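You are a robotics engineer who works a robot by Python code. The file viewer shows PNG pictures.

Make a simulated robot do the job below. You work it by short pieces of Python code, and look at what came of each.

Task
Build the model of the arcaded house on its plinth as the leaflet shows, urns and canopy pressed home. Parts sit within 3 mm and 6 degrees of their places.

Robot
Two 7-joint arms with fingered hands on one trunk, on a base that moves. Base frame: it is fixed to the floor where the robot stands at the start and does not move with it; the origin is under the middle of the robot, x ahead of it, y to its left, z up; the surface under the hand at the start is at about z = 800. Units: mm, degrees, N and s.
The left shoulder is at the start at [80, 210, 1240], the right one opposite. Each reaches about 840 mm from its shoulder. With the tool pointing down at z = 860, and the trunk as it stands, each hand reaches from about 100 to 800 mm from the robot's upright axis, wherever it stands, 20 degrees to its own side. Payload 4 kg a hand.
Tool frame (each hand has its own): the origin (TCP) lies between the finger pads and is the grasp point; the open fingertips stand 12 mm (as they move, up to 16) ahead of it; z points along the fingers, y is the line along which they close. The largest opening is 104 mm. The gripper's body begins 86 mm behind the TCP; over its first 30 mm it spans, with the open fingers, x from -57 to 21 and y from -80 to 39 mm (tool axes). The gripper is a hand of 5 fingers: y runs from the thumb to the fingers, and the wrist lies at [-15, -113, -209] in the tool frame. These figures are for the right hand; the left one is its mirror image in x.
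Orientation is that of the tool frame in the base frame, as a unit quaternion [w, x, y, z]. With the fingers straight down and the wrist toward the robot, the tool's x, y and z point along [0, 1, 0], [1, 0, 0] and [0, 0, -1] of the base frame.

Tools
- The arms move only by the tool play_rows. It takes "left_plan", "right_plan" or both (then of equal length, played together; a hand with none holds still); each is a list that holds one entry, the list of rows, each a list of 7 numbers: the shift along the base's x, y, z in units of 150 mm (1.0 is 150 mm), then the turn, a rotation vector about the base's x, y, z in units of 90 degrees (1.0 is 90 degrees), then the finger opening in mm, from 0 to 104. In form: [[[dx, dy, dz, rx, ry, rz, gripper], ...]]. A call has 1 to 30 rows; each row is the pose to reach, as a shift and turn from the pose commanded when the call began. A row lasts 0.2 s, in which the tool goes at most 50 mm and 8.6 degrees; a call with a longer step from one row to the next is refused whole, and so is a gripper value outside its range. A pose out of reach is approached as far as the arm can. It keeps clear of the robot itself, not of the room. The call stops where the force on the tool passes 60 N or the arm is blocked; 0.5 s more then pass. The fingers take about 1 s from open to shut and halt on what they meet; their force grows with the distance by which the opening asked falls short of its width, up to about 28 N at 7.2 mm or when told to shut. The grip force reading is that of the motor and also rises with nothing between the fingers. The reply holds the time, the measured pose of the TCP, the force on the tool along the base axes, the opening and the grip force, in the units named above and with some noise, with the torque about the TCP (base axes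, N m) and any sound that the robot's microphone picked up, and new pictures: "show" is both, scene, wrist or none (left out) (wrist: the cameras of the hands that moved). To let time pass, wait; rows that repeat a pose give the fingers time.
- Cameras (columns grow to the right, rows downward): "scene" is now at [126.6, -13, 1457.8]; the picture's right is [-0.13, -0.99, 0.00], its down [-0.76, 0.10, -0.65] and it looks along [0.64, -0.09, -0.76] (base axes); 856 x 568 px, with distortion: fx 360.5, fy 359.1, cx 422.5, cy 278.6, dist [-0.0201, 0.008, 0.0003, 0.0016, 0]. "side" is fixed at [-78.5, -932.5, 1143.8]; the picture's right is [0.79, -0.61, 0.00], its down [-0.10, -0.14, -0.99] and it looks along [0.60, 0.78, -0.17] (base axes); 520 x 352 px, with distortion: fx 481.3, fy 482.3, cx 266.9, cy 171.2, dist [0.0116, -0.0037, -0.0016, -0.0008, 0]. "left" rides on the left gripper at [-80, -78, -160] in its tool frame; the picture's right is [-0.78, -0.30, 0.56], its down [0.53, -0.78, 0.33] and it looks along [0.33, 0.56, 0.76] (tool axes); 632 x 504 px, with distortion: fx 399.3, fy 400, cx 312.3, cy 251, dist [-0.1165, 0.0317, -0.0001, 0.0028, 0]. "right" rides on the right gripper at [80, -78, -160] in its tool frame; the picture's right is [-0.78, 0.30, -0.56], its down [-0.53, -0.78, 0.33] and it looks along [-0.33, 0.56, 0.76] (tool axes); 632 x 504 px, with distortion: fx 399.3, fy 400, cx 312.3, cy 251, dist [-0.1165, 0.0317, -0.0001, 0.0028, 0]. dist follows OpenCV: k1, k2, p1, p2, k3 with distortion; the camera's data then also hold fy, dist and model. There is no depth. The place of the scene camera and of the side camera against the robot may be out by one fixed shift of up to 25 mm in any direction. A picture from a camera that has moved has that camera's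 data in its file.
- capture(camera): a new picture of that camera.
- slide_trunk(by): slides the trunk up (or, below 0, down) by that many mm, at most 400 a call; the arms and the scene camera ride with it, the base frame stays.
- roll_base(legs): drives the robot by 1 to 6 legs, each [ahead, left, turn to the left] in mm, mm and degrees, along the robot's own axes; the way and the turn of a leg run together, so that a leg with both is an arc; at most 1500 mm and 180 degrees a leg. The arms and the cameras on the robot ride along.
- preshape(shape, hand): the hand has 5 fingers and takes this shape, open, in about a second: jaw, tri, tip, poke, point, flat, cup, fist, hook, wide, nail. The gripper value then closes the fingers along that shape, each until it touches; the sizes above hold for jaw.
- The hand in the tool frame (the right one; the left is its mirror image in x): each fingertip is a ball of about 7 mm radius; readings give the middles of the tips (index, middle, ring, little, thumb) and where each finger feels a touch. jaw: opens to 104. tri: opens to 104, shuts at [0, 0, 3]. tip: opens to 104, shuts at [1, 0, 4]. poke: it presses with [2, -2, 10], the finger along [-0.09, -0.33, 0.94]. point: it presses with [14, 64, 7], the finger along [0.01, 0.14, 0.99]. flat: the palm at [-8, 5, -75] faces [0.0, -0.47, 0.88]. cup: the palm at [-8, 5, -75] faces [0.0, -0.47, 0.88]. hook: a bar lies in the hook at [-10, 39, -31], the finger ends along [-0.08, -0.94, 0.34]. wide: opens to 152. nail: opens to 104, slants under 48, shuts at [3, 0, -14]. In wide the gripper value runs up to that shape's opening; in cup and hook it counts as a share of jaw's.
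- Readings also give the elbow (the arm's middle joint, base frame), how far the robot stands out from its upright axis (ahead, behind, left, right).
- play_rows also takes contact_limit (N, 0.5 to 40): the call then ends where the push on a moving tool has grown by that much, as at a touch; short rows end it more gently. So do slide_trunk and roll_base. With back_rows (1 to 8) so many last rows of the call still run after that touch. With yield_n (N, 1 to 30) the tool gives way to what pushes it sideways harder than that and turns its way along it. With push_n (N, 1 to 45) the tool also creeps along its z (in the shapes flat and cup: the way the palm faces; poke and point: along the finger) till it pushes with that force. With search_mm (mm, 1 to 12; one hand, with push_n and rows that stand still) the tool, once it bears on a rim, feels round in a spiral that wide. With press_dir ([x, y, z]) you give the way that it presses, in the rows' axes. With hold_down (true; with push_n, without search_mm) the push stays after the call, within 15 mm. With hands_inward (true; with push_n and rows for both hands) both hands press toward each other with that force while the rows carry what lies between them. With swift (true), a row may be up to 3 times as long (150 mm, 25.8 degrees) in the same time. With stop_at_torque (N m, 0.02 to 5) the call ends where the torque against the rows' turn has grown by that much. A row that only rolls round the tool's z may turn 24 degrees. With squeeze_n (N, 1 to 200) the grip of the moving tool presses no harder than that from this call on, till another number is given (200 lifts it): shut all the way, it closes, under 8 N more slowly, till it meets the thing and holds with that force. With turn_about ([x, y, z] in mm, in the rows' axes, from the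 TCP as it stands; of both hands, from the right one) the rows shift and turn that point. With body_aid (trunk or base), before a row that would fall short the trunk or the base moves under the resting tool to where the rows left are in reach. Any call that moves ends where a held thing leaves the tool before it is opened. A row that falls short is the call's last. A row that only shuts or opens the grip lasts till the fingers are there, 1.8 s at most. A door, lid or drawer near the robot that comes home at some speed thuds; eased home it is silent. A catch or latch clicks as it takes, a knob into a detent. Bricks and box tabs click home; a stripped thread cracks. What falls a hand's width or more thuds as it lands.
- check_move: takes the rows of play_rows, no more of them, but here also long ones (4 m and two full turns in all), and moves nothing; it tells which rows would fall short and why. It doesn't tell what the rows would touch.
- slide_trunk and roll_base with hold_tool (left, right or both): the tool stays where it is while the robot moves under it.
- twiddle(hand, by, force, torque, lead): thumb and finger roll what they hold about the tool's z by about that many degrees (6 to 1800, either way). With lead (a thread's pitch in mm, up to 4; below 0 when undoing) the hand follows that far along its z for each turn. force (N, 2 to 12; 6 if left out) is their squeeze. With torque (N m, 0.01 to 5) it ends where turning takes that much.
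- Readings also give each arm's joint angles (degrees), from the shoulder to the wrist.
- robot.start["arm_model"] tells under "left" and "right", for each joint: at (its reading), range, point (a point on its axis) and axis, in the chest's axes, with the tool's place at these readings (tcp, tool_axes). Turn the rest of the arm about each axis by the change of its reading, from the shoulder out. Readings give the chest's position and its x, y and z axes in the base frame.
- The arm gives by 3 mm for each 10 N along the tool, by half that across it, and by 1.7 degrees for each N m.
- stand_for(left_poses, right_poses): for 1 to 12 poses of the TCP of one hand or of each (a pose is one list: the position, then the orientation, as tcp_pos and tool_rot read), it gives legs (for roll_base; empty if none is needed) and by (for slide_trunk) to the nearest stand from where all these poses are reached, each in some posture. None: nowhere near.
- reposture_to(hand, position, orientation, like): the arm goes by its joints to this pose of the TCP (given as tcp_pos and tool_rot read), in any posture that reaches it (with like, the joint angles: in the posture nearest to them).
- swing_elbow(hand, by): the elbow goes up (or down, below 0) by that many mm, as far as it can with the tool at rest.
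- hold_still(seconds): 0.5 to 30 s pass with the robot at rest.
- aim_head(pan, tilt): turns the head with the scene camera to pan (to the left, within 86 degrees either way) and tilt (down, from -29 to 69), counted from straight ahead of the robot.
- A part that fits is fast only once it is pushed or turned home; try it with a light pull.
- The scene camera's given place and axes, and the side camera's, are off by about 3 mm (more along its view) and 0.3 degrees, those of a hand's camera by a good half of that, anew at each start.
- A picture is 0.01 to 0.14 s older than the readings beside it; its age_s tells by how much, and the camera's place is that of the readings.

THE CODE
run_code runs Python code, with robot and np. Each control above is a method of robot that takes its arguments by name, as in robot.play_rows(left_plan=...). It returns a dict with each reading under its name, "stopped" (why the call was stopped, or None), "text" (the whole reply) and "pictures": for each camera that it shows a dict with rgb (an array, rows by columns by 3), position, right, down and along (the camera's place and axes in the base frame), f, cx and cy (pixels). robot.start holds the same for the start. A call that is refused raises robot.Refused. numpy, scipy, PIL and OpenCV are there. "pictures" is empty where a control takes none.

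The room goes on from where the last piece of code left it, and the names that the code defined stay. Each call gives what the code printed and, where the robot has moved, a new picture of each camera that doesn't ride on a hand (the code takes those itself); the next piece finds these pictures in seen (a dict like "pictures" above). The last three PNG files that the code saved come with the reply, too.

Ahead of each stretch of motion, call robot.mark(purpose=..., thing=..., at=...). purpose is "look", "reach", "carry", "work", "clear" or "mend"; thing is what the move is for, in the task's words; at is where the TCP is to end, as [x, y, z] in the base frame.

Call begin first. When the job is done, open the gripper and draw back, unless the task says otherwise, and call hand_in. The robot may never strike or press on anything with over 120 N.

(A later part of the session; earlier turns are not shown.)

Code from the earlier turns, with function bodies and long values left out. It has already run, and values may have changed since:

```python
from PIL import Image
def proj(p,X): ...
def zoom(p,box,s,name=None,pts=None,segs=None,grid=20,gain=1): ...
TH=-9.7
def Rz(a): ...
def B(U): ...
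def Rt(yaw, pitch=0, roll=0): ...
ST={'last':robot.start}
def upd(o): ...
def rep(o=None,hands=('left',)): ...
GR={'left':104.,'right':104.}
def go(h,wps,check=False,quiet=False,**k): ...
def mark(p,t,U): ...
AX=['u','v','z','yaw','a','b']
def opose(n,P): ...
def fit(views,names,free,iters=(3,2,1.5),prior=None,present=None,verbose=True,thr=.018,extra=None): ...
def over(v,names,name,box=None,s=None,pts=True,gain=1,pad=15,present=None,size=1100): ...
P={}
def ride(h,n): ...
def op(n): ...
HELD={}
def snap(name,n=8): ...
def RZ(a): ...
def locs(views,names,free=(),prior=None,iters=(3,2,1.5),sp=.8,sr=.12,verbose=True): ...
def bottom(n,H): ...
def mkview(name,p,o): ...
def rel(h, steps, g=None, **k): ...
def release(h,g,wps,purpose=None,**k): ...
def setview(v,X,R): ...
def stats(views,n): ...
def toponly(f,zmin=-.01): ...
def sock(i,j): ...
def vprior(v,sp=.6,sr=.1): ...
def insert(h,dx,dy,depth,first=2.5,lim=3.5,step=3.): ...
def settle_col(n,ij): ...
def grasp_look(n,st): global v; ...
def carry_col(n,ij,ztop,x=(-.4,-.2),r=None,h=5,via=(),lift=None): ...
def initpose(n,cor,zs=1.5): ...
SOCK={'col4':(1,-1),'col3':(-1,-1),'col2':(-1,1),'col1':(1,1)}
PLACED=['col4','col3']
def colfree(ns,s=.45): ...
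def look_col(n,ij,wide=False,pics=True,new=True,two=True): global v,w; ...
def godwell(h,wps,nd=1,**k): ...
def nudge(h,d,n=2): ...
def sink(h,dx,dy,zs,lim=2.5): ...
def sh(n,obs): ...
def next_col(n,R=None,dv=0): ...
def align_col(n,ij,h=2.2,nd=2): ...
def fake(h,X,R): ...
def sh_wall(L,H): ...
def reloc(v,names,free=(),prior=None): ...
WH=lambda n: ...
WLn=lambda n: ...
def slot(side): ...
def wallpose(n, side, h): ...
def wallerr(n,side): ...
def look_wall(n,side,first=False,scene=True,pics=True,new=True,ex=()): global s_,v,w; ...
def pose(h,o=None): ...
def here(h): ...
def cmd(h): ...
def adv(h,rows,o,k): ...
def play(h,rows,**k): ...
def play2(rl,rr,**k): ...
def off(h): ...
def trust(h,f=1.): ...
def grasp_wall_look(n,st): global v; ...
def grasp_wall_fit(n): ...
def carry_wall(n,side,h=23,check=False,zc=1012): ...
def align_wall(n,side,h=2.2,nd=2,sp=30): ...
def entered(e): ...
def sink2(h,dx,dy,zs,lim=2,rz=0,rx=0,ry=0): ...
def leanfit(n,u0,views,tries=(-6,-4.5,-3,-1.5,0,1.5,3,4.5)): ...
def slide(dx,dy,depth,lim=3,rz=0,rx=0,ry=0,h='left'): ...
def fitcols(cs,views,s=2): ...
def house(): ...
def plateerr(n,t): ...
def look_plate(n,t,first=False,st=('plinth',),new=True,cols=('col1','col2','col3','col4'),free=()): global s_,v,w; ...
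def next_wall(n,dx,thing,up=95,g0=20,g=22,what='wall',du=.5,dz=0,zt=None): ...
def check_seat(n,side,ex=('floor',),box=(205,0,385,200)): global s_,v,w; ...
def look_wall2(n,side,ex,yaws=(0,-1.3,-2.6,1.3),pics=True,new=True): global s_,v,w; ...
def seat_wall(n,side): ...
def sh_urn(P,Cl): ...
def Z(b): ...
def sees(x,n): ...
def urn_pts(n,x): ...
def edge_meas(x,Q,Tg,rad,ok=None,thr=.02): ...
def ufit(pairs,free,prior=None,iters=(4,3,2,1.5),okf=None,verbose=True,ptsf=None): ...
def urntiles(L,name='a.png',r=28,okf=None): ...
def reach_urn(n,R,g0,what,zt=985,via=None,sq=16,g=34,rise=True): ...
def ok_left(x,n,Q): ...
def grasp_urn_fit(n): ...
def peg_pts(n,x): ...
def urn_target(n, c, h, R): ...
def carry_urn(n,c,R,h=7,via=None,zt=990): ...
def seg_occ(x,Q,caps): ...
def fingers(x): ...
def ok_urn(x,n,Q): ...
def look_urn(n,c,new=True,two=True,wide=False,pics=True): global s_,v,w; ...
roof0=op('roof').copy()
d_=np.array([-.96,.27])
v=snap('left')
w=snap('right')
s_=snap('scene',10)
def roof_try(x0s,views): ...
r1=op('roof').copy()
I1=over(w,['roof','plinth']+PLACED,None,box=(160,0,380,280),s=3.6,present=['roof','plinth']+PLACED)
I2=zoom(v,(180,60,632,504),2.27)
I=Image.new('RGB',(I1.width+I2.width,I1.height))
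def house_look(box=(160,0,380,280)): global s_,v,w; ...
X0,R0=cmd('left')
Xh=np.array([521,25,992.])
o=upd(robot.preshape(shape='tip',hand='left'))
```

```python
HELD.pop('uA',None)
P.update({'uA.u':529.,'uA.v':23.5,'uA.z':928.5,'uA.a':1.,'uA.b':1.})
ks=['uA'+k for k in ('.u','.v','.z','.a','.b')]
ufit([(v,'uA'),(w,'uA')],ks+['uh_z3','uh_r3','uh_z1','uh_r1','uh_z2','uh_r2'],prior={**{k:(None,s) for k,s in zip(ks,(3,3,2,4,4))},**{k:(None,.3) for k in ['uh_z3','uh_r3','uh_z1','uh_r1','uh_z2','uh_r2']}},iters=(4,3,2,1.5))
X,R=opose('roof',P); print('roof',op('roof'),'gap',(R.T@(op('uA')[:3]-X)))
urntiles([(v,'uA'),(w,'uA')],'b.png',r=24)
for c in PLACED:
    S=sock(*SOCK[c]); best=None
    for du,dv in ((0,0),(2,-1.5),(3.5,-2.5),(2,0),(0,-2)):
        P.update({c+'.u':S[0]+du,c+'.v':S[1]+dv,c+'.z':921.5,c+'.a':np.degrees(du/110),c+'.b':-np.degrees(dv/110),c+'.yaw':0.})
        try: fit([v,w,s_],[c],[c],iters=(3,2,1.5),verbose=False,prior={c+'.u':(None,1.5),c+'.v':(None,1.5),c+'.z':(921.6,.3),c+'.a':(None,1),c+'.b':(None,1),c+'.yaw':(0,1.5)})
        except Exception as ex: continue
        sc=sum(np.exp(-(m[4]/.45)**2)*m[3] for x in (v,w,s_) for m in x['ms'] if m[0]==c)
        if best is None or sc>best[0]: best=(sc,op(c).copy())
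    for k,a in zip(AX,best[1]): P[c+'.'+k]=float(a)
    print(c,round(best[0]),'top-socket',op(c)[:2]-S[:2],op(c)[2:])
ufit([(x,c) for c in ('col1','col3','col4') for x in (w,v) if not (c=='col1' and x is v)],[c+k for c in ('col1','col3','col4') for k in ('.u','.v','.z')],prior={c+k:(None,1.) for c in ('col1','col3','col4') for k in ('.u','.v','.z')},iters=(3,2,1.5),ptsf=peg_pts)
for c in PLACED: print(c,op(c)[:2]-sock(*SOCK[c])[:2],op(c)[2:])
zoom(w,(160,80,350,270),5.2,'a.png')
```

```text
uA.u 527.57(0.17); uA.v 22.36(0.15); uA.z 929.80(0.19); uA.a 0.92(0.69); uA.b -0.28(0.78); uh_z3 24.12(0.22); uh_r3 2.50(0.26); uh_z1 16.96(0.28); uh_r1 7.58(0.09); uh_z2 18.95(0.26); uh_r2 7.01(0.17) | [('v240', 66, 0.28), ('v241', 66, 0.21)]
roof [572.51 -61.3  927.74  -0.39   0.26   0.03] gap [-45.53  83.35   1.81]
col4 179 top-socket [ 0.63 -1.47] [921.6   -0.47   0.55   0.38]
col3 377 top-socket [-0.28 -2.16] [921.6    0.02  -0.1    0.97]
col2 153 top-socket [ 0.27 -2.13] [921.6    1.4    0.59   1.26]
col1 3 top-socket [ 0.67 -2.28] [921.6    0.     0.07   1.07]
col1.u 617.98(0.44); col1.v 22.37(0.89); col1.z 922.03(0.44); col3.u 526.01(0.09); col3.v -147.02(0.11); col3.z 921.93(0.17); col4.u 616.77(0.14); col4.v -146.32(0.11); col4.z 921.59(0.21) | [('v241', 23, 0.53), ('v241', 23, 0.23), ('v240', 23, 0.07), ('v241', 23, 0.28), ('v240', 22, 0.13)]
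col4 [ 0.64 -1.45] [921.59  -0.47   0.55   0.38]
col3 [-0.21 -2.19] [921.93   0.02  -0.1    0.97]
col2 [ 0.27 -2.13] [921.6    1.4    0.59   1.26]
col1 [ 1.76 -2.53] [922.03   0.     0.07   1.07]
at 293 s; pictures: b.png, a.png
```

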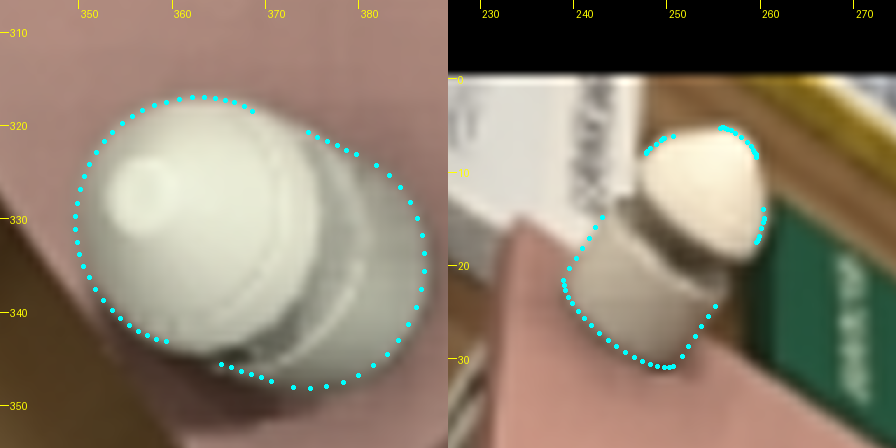

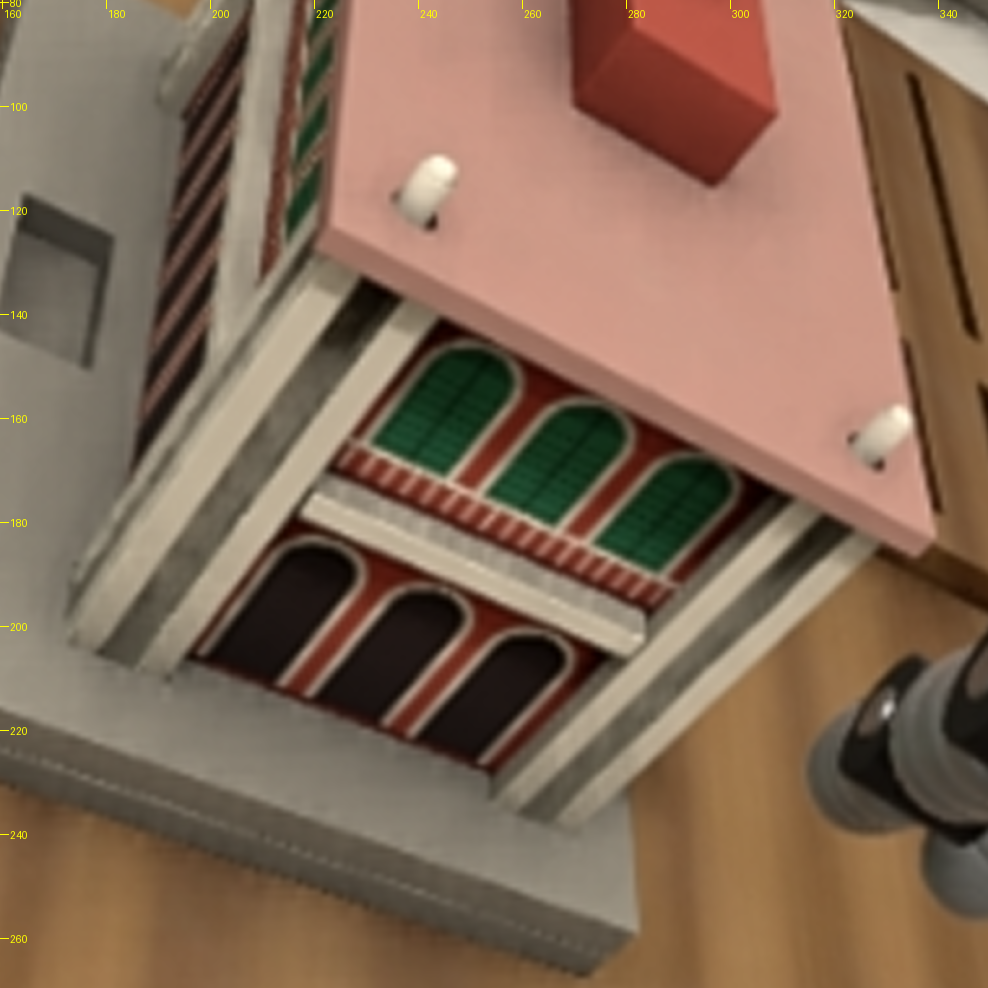

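```python
R=Rt(-15); Rtab=Rz(-TH)@R; X,Ru=opose('uA',P); G=X+Ru@[0,0,13.2]-Rtab@[0,-.8,3.5]
off('left'); trust('left'); mark('mend','urn',G)
o=godwell('left',[(G+[0,0,24],R,34,90,4),(G,R,30,45)],nd=2); print(o['left_fingertips'])
v=snap('left'); w=snap('right'); s_=snap('scene',10); locs([v,w,s_],['plinth','roof','rack','porch'],iters=(4,3,2,1.5),sp=1.,sr=.12); off('left')
ufit([(v,'uA'),(w,'uA')],ks,prior={k:(None,s) for k,s in zip(ks,(.5,.5,.3,1,1))},iters=(2,1.5))
X,Ru=opose('uA',P); print('neck in tool',v['Rt'].T@(X+Ru@[0,0,13.2]-v['tcp']))
I1=zoom(v,(270,260,390,380),7); I2=zoom(w,(220,0,290,70),12)
I=Image.new('RGB',(1680,840)); I.paste(I1,(0,0)); I.paste(I2,(840,0)); I.save('a.png')
```

```text
actual-cmd [ 3.12  0.15 -3.27] [ 0.13 -0.    0.1 ]
left t 295.7 uvz [527.9  21.7 949.3] ypr [-14.8  -0.2  -0. ] F [-1.   0.1  0.5] M [0.03, -0.0, 0.03] gap 29.6 gf 0.0 stop None
    left joints allow a turn about the tool's z of: [90.0, -50.0] / left_mean force: [-0.02, 0.15, -0.15]
[[0.2, 21.8, 4.3], [8.8, -4.3, -46.8], [25.0, -7.5, -54.7], [36.2, -7.1, -62.2], [-0.5, -23.0, 2.5]]
 | n [630, 565, 368] mad [0.24, 0.14, 0.23]
   left tcp [527.95  22.33 949.77] shift [-0.45  0.02  2.19] vs raw [-0.3  -0.14  1.11] ypr [-15.04  -0.08   0.12]
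   right tcp [ 545.73 -335.53  964.98] shift [ 0.17 -0.42 -0.19] vs raw [-0.9   0.34  0.76] ypr [71.95 13.94  0.06]
actual-cmd [-0.61  0.18  3.27] [ 0.14  0.05 -0.04]
uA.u 526.76(0.13); uA.v 23.16(0.11); uA.z 929.83(0.12); uA.a 1.68(0.52); uA.b -0.64(0.53) | [('v243', 65, 0.16), ('v244', 66, 0.18)]
neck in tool [ 0.62 -0.97  6.75]
at 296 s; pictures: scene, side, a.png
```

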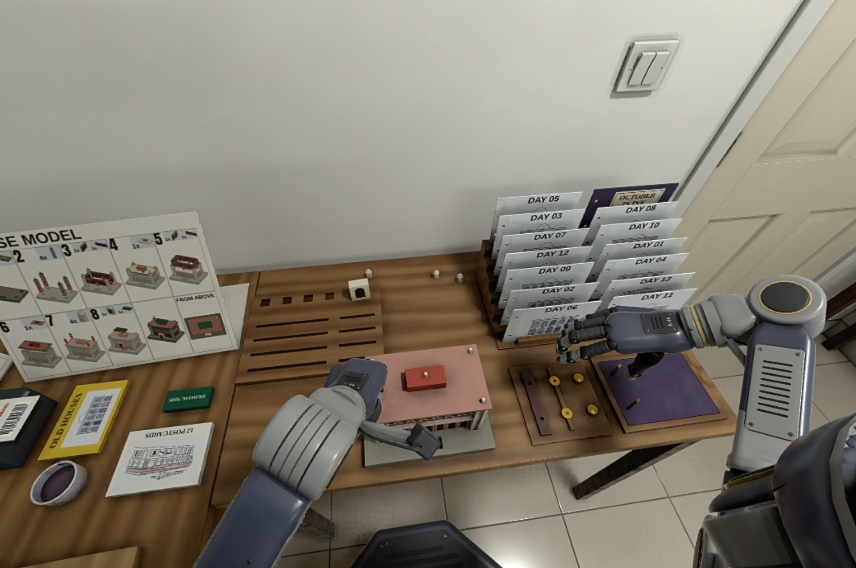

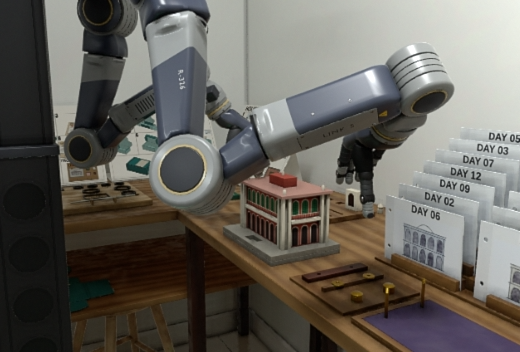

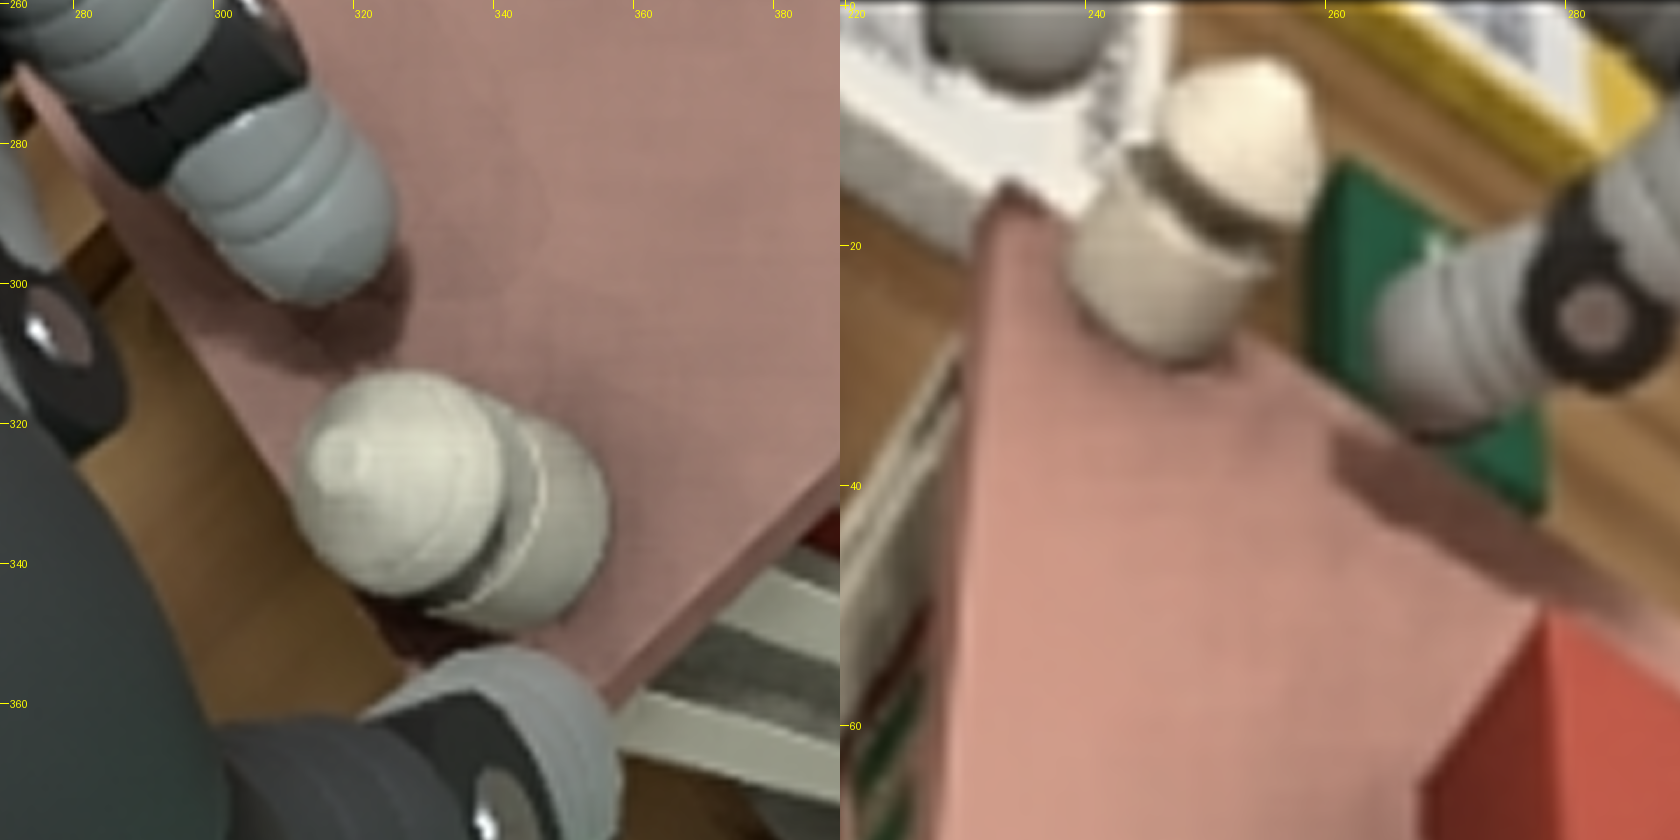

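```python
dd=v['Rt']@np.array([.7,-.2,3.5]); print(dd)
rows=[np.r_[B(dd*f_)/150,0,0,0,g] for f_,g in ((.6,27),(1,24),(1,0))]
o=play('left',rows,squeeze_n=16); rep(o); print(o['left_fingertips'])
def look_on(n,refs=('plinth','rack','porch'),roof=True):
    global v,w,s_
    v=snap('left'); w=snap('right'); s_=snap('scene',10); locs([v,w,s_],list(refs),iters=(4,3,2,1.5),sp=1.,sr=.12,verbose=False)
    if roof:
        fit([v,w,s_],['roof'],['roof'],iters=(4,3,2,1.5),present=['roof','plinth'],verbose=False,prior={'roof.'+k:(None,s) for k,s in zip(AX,(2,2,2,1,1,1))})
        locs([v,w,s_],list(refs)+['roof'],free=['roof'],iters=(1.5,),sp=1.,sr=.12,verbose=False)
    ks=[n+k for k in ('.u','.v','.z','.a','.b')]
    if n in HELD: ride('left',n)
    ufit([(v,n),(w,n)],ks,prior={k:(None,s) for k,s in zip(ks,(1.5,1.5,1.5,2,2))},iters=(4,3,2,1.5),okf=ok_urn,verbose=False)
    X,R=opose('roof',P); Xu,Ru=opose(n,P)
    print('roof',op('roof'),'| urn',Xu,'tilt',np.degrees(Ru[:2,2]),'gap %.2f'%(R.T@(Xu-X))[2],'| tcp',v['tcp'],'neck in tool',v['Rt'].T@(Xu+Ru@[0,0,13.2]-v['tcp']))
    Q=urn_pts(n,v)[0]; I1=zoom(v,(280,280,380,380),8,pts=Q[ok_urn(v,n,Q)]); q=proj(w,Xu)[0].astype(int); Q=urn_pts(n,w)[0]
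    I2=zoom(w,(q[0]-26,q[1]-38,q[0]+34,q[1]+22),13.3,pts=Q[ok_urn(w,n,Q)])
    I=Image.new('RGB',(1600,800)); I.paste(I1,(0,0)); I.paste(I2,(800,0)); I.save('a.png')
def fingers(x):
    o=x['o']; X,R=(v['tcp'],v['Rt']); out=[]
    for i,k in ((0,(-10,42,-72)),(1,(10,42,-72)),(4,(-2,-40,-75))):
        t_=np.array(o['left_fingertips'][i]); k=np.array(k,float); out.append((X+R@t_,X+R@(t_+(k-t_)*.5),8.2))
    return out
look_on('uA'); off('left')
```

```text
[-0.01  0.74 -3.5 ]
left t 298.2 uvz [525.3  21.4 944.8] ypr [-15.  -0.   0.] F [ 0.2 -0.9  0.1] M [-0.01, -0.0, -0.04] gap 0.6 gf 10.5 stop stopped in row 3 (left hand): the held thing left the tool; the commanded pose is now the measured one
    left joints allow a turn about the tool's z of: [90.0, -50.0] / stopped in row 3 (left hand): the held thing left the tool; the commanded pose is now the measured one / left_touch: [[3.3, 2.2, 4.8], -, -, -, -]
[[-0.7, 4.9, 3.6], [8.8, -4.3, -46.8], [25.5, -7.3, -55.9], [36.2, -7.1, -62.2], [-0.2, -12.2, 3.6]]
roof [572.02 -61.8  928.44  -0.63   0.54   1.06] | urn [525.13  21.78 930.46] tilt [0.23 1.16] gap 0.04 | tcp [525.43  21.22 945.17] neck in tool [ 0.73 -0.46  1.52]
actual-cmd [0.36 0.41 0.82] [ 0.16 -0.06 -0.  ]
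at 298 s; pictures: scene, side, a.png
```

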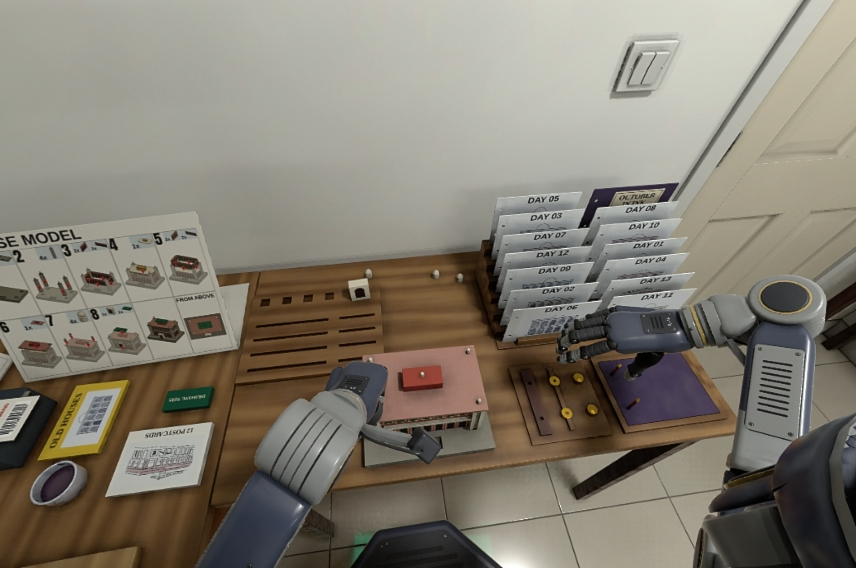

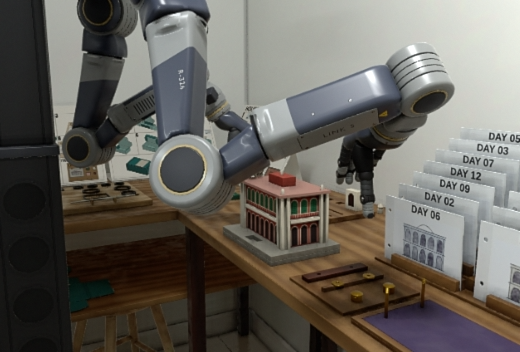

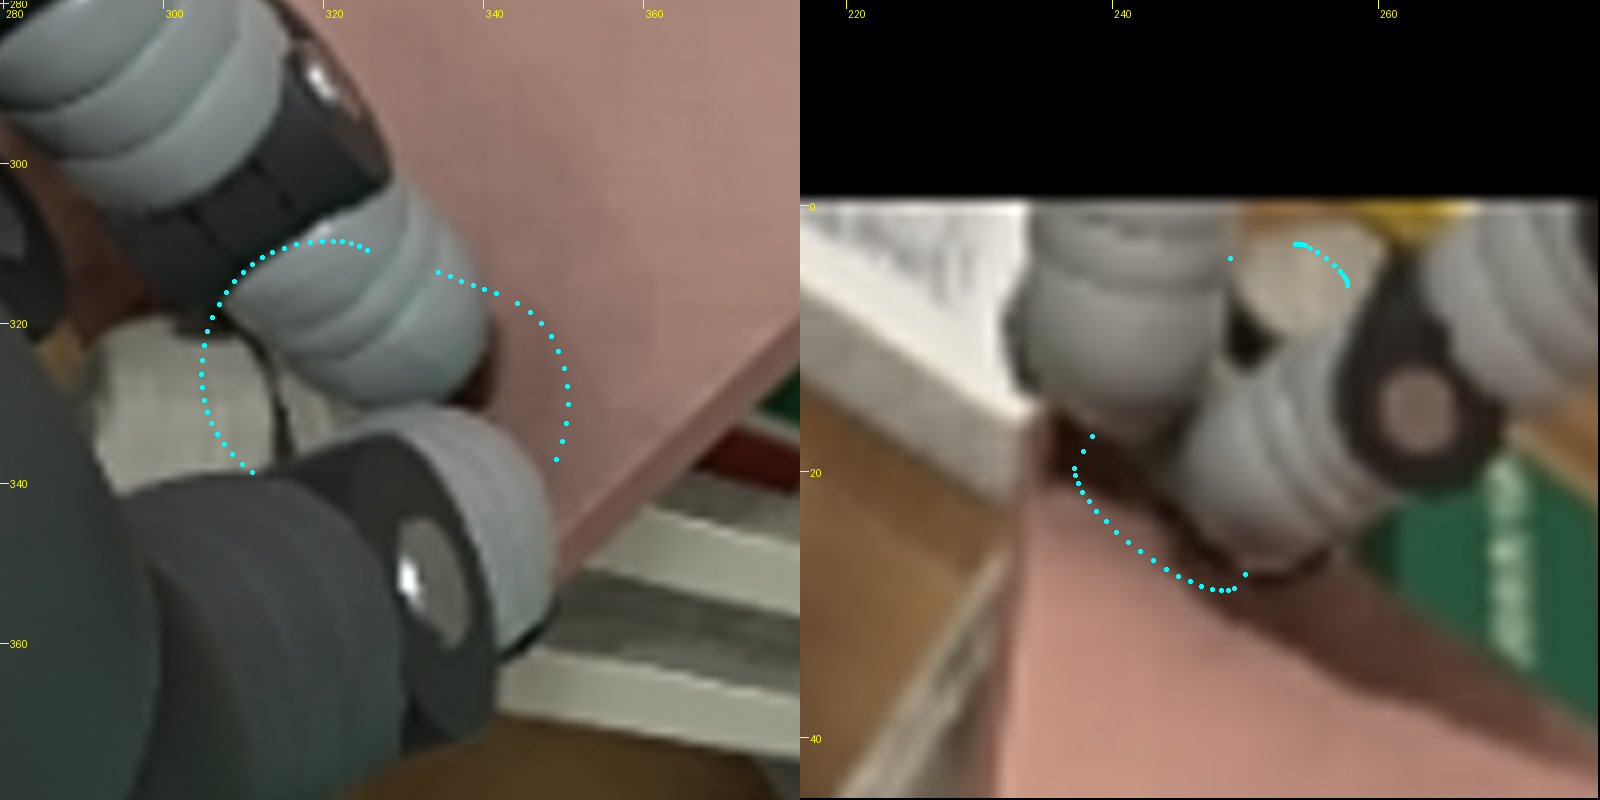

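```python
mark('mend','house',cmd('left')[0])
o=play('left',[[0,0,0,0,0,0,g] for g in (4,7,10,13,17,22,28,32)]); rep(o)
v=snap('left'); w=snap('right'); s_=snap('scene',10); locs([v,w,s_],['plinth','rack','porch'],iters=(4,3,2,1.5),sp=1.,sr=.12)
roof_try([roof0+np.array([du,dv,0,0,0,0]) for du,dv in ((0,0),(2,-2),(0,3),(0,6),(2,4),(0,9))],[v,w,s_])
I1=over(w,['roof','plinth'],None,box=(160,0,380,280),s=3.6,present=['roof','plinth']); I2=zoom(v,(180,60,632,504),2.27)
I=Image.new('RGB',(I1.width+I2.width,I1.height)); I.paste(I1,(0,0)); I.paste(I2,(I1.width,0)); I.save('a.png')
```

```text
left t 300.7 uvz [525.1  21.7 943.6] ypr [-14.8  -0.2  -0. ] F [-0.2  0.3 -0.1] M [0.03, -0.01, -0.01] gap 33.6 gf 0.0 stop None
    left joints allow a turn about the tool's z of: [90.0, -50.0] / left_mean force: [-0.22, -0.67, 0.04]
 | n [270, 241, 179] mad [0.17, 0.09, 0.33]
   left tcp [525.01  22.01 944.73] shift [-0.44  0.7   0.61] vs raw [-0.81  0.2   0.84] ypr [-14.9    0.04   0.19]
   right tcp [ 545.68 -335.03  965.11] shift [-0.06  0.22  0.24] vs raw [-0.73  0.68  0.79] ypr [72.05 13.91 -0.07]
roof 590 [ 1.58  1.12  0.47 -1.01  0.13  0.15]
at 301 s; pictures: scene, side, a.png
```

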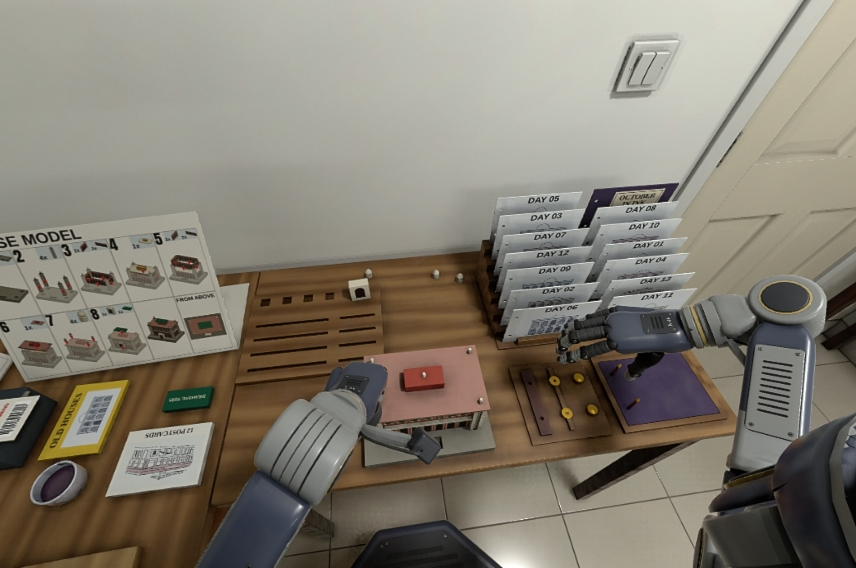

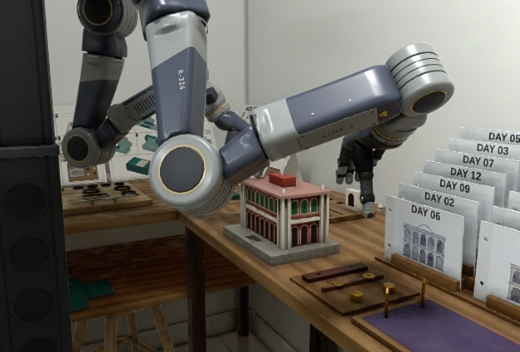

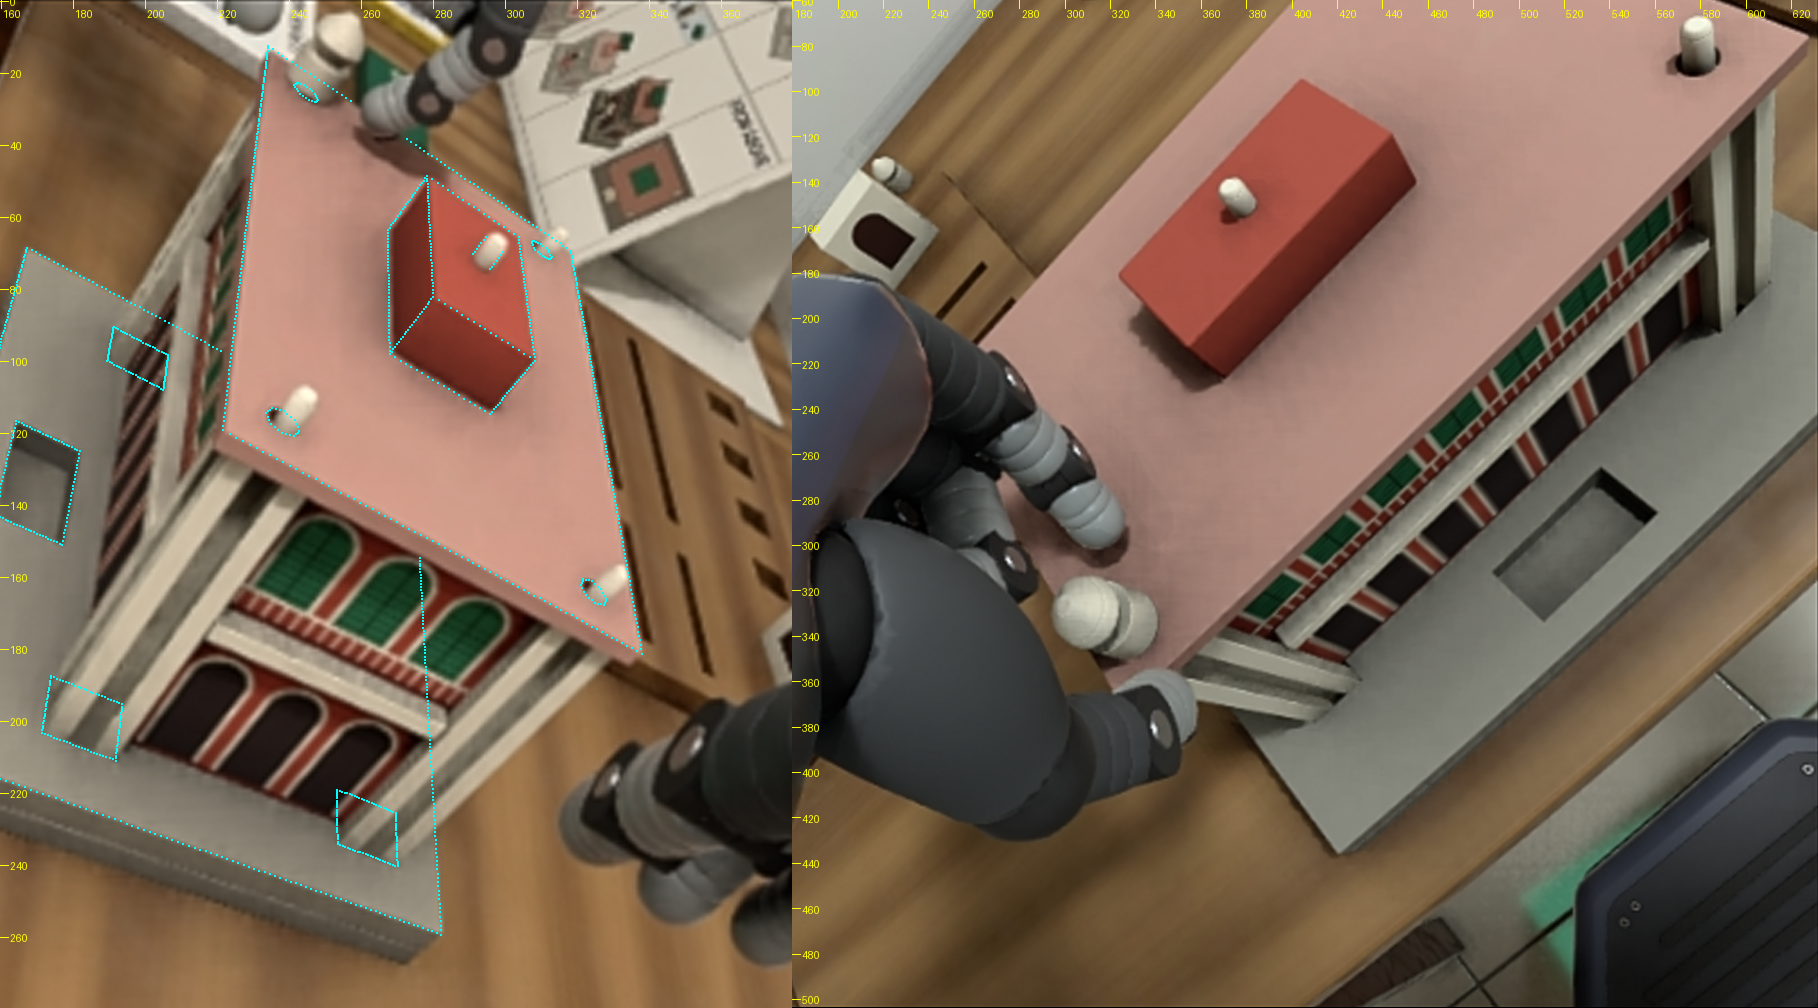

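```python
P.update({'uA.u':528.3,'uA.v':26.5,'uA.z':929.6,'uA.a':0.,'uA.b':0.})
ufit([(v,'uA'),(w,'uA')],ks,prior={k:(None,s) for k,s in zip(ks,(2,2,1,3,3))},iters=(4,3,2,1.5))
def urntop(n): X,R=opose(n,P); return X+R@[0,0,24.1]
R=Rt(-15); Rtab=Rz(-TH)@R; G=urntop('uA')+[0,0,7+3]-Rtab@[0,-32.5,2.6]; print(urntop('uA'),G)
X0,R0=cmd('left'); mark('mend','urn',G)
o=go('left',[(X0+[0,0,30],R0,34,70)])
o=upd(robot.preshape(shape='tri',hand='left')); GR['left']=104
o=godwell('left',[(G+[0,0,4],R,56,100,3),(G,R,50,30)],nd=3,squeeze_n=200); print(o['left_fingertips'],o['left_joint angles'])
def thumb_ball(views,x0=None):
    o=ST['last']; t_=np.mean([np.array(robot.capture('left').get('left_fingertips',o['left_fingertips']))[4] for _ in range(6)],axis=0); return v['tcp']+v['Rt']@t_,t_
def look_press(n,urn=True):
    global v,w,s_
    v=snap('left'); w=snap('right'); s_=snap('scene',10); refs=['plinth','rack','porch']; locs([v,w,s_],refs,iters=(4,3,2,1.5),sp=1.,sr=.12,verbose=False)
    r0=op('roof').copy()
    fit([v,w,s_],['roof'],['roof'],iters=(4,3,2,1.5),present=['roof','plinth'],verbose=False,prior={'roof.'+k:(None,s) for k,s in zip(AX,(2,2,2,1,1,1))})
    locs([v,w,s_],refs+['roof'],free=['roof'],iters=(1.5,),sp=1.,sr=.12,verbose=False)
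    ks=[n+k for k in ('.u','.v','.z','.a','.b')]
    def okf(x,n,Q): return seg_occ(x,Q,fingers(x))
    P[n+'.u']+=op('roof')[0]-r0[0]; P[n+'.v']+=op('roof')[1]-r0[1]
    if urn: ufit([(v,n),(w,n)],ks,prior={k:(None,s) for k,s in zip(ks,(.8,.8,1.5,1.5,1.5))},iters=(3,2,1.5),okf=okf,verbose=False)
    X,R=opose('roof',P); Xu,Ru=opose(n,P); b,t_=thumb_ball([v,w]); e=b-urntop(n)-[0,0,7]
    print('roof',op('roof'),'| urn',Xu,'tilt',np.degrees(Ru[:2,2]),'gap %.2f'%(R.T@(Xu-X))[2],'| tcp',v['tcp'],'thumb',t_,'thumb-top',e)
    ims=[]
    for x,r_ in ((v,50),(w,30)):
        Q=urn_pts(n,x)[0]; q=proj(x,urntop(n))[0].astype(int); d=b-x['position']; e1=np.cross(d,[0,0,1]); e1/=np.linalg.norm(e1); e2=np.cross(d,e1); e2/=np.linalg.norm(e2)
        ims.append(zoom(x,(q[0]-r_,q[1]-r_,q[0]+r_,q[1]+r_),400/r_,pts=np.vstack([Q[okf(x,n,Q)],[b+7*(e1*np.cos(a)+e2*np.sin(a)) for a in np.linspace(0,6.28,20)]])))
    I=Image.new('RGB',(1600,800)); I.paste(ims[0],(0,0)); I.paste(ims[1],(800,0)); I.save('a.png'); return e
e=look_press('uA'); off('left')
```

```text
uA.u 527.17(0.16); uA.v 28.26(0.13); uA.z 929.81(0.14); uA.a 2.36(0.60); uA.b -2.21(0.68) | [('v249', 66, 0.16), ('v250', 66, 0.18)]
[528.38  28.9  953.87] [559.77  20.49 966.47]
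left t 301.7 uvz [526.1  20.7 973.8] ypr [-14.8  -0.1  -0.1] F [ 0.  -0.7 -0.7] M [-0.01, 0.02, 0.0] gap 35.6 gf 0.0 stop None
    left joints allow a turn about the tool's z of: [80.0, -40.0]
left t 304.5 uvz [560.6  21.2 966.4] ypr [-14.8  -0.2  -0. ] F [-0.3 -0.5  1. ] M [0.02, 0.01, -0.01] gap 47.4 gf 0.0 stop None
    left joints allow a turn about the tool's z of: [240.0, -50.0] / left_mean force: [0.06, -0.15, 0.46] / left_touch: [-, -, -, -, [-3.0, -35.4, 11.9]]
[[-9.2, 32.0, 4.6], [8.8, 32.8, 4.1], [25.2, -6.5, -55.0], [36.2, -7.1, -62.2], [-0.2, -30.9, 3.1]] [-31.8, 0.5, -6.3, 124.0, -13.5, -89.6, 18.6]
Traceback (most recent call last):
  File "code160", line 28, in <module>
    e=look_press('uA'); off('left')
  File "code160", line 21, in look_press
    X,R=opose('roof',P); Xu,Ru=opose(n,P); b,t_=thumb_ball([v,w]); e=b-urntop(n)-[0,0,7]
                                                ~~~~~~~~~~^^^^^^^
  File "code160", line 10, in thumb_ball
    o=ST['last']; t_=np.mean([np.array(robot.capture('left').get('left_fingertips',o['left_fingertips']))[4] for _ in range(6)],axis=0); return v['tcp']+v['Rt']@t_,t_
                                       ~~~~~~~~~~~~~^^^^^^^^
TypeError: Robot.__getattr__.<locals>.call() takes 0 positional arguments but 1 was given
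at 305 s; pictures: scene, side
```

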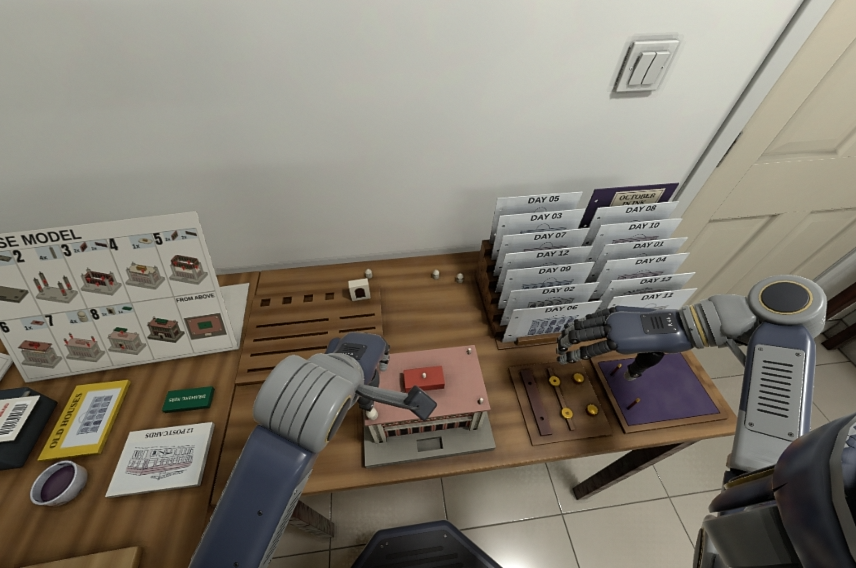

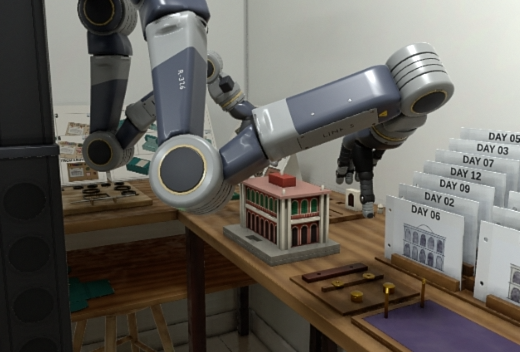

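```python
import inspect
print(ST['last']['text'])
v=snap('left'); w=snap('right'); s_=snap('scene',10)
o=robot.capture(camera='left'); print([k for k in o.keys()])
print(o['text'][:1500])
X=op('uA')[:3]
q=proj(v,X+[0,0,20])[0]; print(q)
I1=zoom(v,(q[0]-80,q[1]-80,q[0]+80,q[1]+80),5)
q=proj(w,X+[0,0,20])[0]; print(q)
I2=zoom(w,(q[0]-50,q[1]-50,q[0]+50,q[1]+50),8)
I=Image.new('RGB',(1600,800)); I.paste(I1,(0,0)); I.paste(I2,(800,0)); I.save('a.png')
Image.fromarray(v['rgb']).save('b.png'); Image.fromarray(s_['rgb']).save('c.png')
```

```text
time: 304.5
left_tcp_pos: [556.2, -73.6, 966.4]
left_tool_rot: [-0.001, 0.841, 0.541, -0.001]
left_contact_force: [-0.4, -0.4, 1.0]
left_mean force: [0.06, -0.15, 0.46]
left_moment: [0.02, 0.01, -0.01]
left_finger_gap: 47.4
left_finger_force: 0.0
left_shape: tri
left_fingertips: [[-9.2, 32.0, 4.6], [8.8, 32.8, 4.1], [25.2, -6.5, -55.0], [36.2, -7.1, -62.2], [-0.2, -30.9, 3.1]]
left_touch: [-, -, -, -, [-3.0, -35.4, 11.9]]
left_joint angles: [-31.8, 0.5, -6.3, 124.0, -13.5, -89.6, 18.6]
left_elbow: [299.3, 164.0, 989.0]
right_tcp_pos: [482.3, -423.1, 964.1]
right_tool_rot: [0.03, 0.236, 0.964, 0.118]
right_contact_force: [-0.4, -0.3, 0.9]
right_mean force: [0.34, 0.1, -0.15]
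right_moment: [0.03, -0.04, 0.0]
right_finger_gap: 103.5
right_finger_force: 0.1
right_shape: jaw
right_fingertips: [[5.9, 58.2, 3.2], [-11.0, 58.8, 3.9], [-28.0, 58.4, -0.4], [-42.8, 56.4, -19.7], [0.8, -59.3, 2.0]]
right_joint angles: [88.0, 28.4, -50.9, 93.0, 78.3, -113.2, -82.4]
right_elbow: [208.9, -393.1, 1019.0]
left joints allow a turn about the tool's z of: [240.0, -50.0]
trunk travel left (down, up): [-665.0, 175.0]
robot x, y, heading: [196.3, -46.4, -9.2]
stands out: [427.0, 270.0, 298.0, 540.0]
chest position: [198.5, -46.2, 1290.7]
chest axes: [[0.9868, -0.1621, -0.0013], [0.1621, 0.9868, 0.001], [0.0012, -0.0012, 1.0]]
head pan, tilt: [-7.7, 49.7]
['stopped', 'text', 'taken', 'pictures']
taken
[369.11 392.92]
[253.71   6.51]
at 305 s; pictures: a.png, b.png, c.png
```

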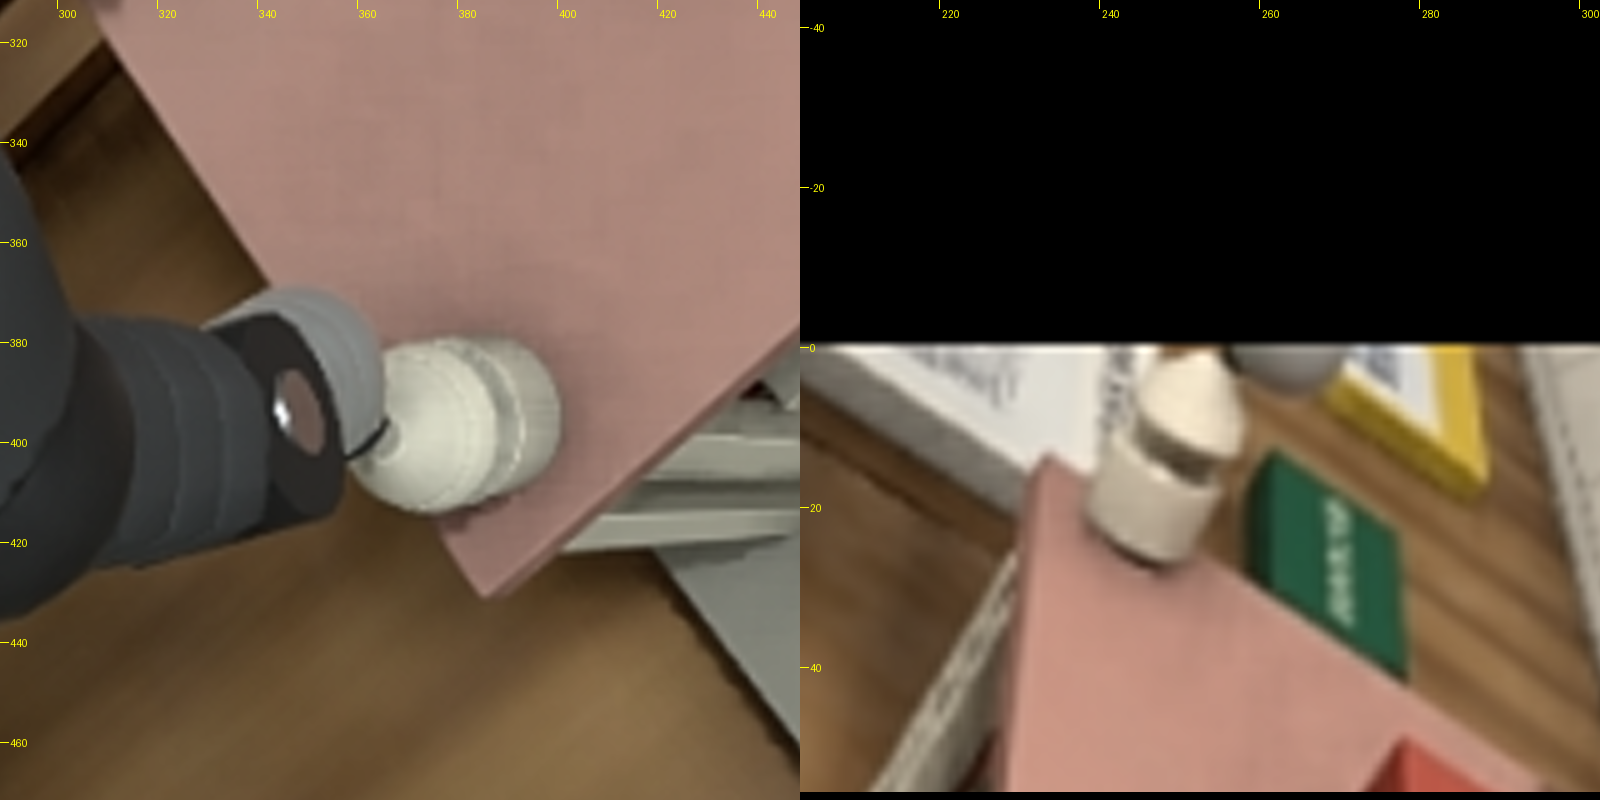

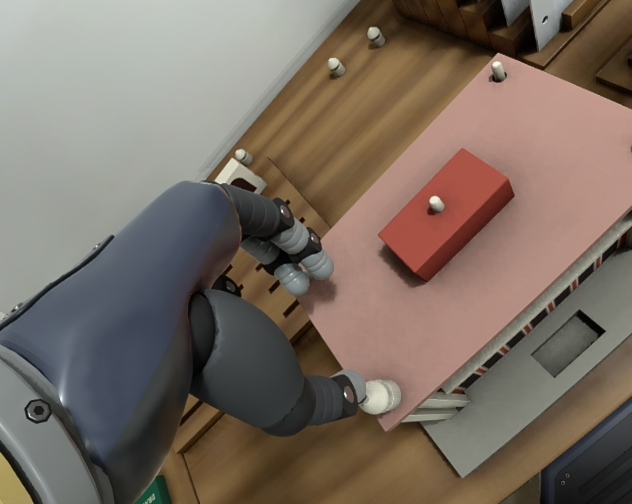

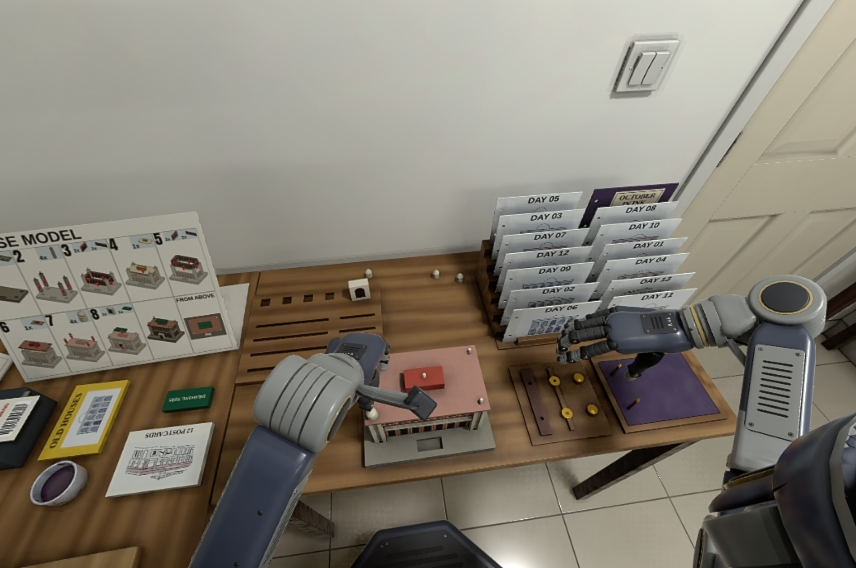

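```python
X0,R0=here('left'); mark('work','urn',X0-[0,0,2])
o=play('left',[[0,0,0,0,0,0,GR['left']]]*5,push_n=8,press_dir=[0,0,-1]); rep(o); print(o['left_fingertips'],o.get('left_touch')); print(o['text'][:200]); print(o['text'][-500:])
v=snap('left'); w=snap('right')
def pv(n):
    X=op(n)[:3]
    q=proj(v,X+[0,0,20])[0]; I1=zoom(v,(q[0]-60,q[1]-60,q[0]+60,q[1]+60),6.66)
    q=proj(w,X+[0,0,5])[0]; I2=zoom(w,(q[0]-30,q[1]-30,q[0]+30,q[1]+30),13.3)
    I=Image.new('RGB',(1600,800)); I.paste(I1,(0,0)); I.paste(I2,(800,0)); I.save('a.png')
pv('uA')
```

```text
left t 305.8 uvz [560.3  21.8 961. ] ypr [-14.9  -0.1  -0.1] F [ 2.6 -1.1  5.8] M [0.01, 0.17, 0.05] gap 49.4 gf 0.1 stop None
    left joints allow a turn about the tool's z of: [240.0, -50.0] / heard: snap / left_mean force: [0.88, -1.28, 3.87] / left_touch: [-, -, -, -, [-3.8, -34.8, 11.9]]
[[-9.2, 32.0, 4.6], [8.8, 32.8, 4.1], [25.2, -6.5, -55.0], [36.2, -7.1, -62.2], [0.0, -32.2, 3.0]] [None, None, None, None, [-3.8, -34.8, 11.9]]
time: 305.8
left_tcp_pos: [556.0, -72.9, 961.0]
left_tool_rot: [0.0, 0.841, 0.54, -0.001]
left_contact_force: [2.4, -1.5, 5.8]
left_mean force: [0.88, -1.28, 3.87]
left_moment: [0.04, 0.17, 0.05]
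left
 56.4, -19.7], [0.8, -59.3, 2.0]]
right_joint angles: [88.0, 28.4, -50.9, 93.0, 78.2, -113.2, -82.4]
right_elbow: [208.9, -393.1, 1019.0]
left joints allow a turn about the tool's z of: [240.0, -50.0]
trunk travel left (down, up): [-665.0, 175.0]
robot x, y, heading: [196.3, -46.4, -9.2]
stands out: [428.0, 270.0, 297.0, 540.0]
chest position: [198.5, -46.6, 1290.8]
chest axes: [[0.9868, -0.1621, -0.0014], [0.1621, 0.9868, 0.0013], [0.0011, -0.0015, 1.0]]
head pan, tilt: [-7.7, 49.7]
heard: snap
at 306 s; pictures: scene, side, a.png
```

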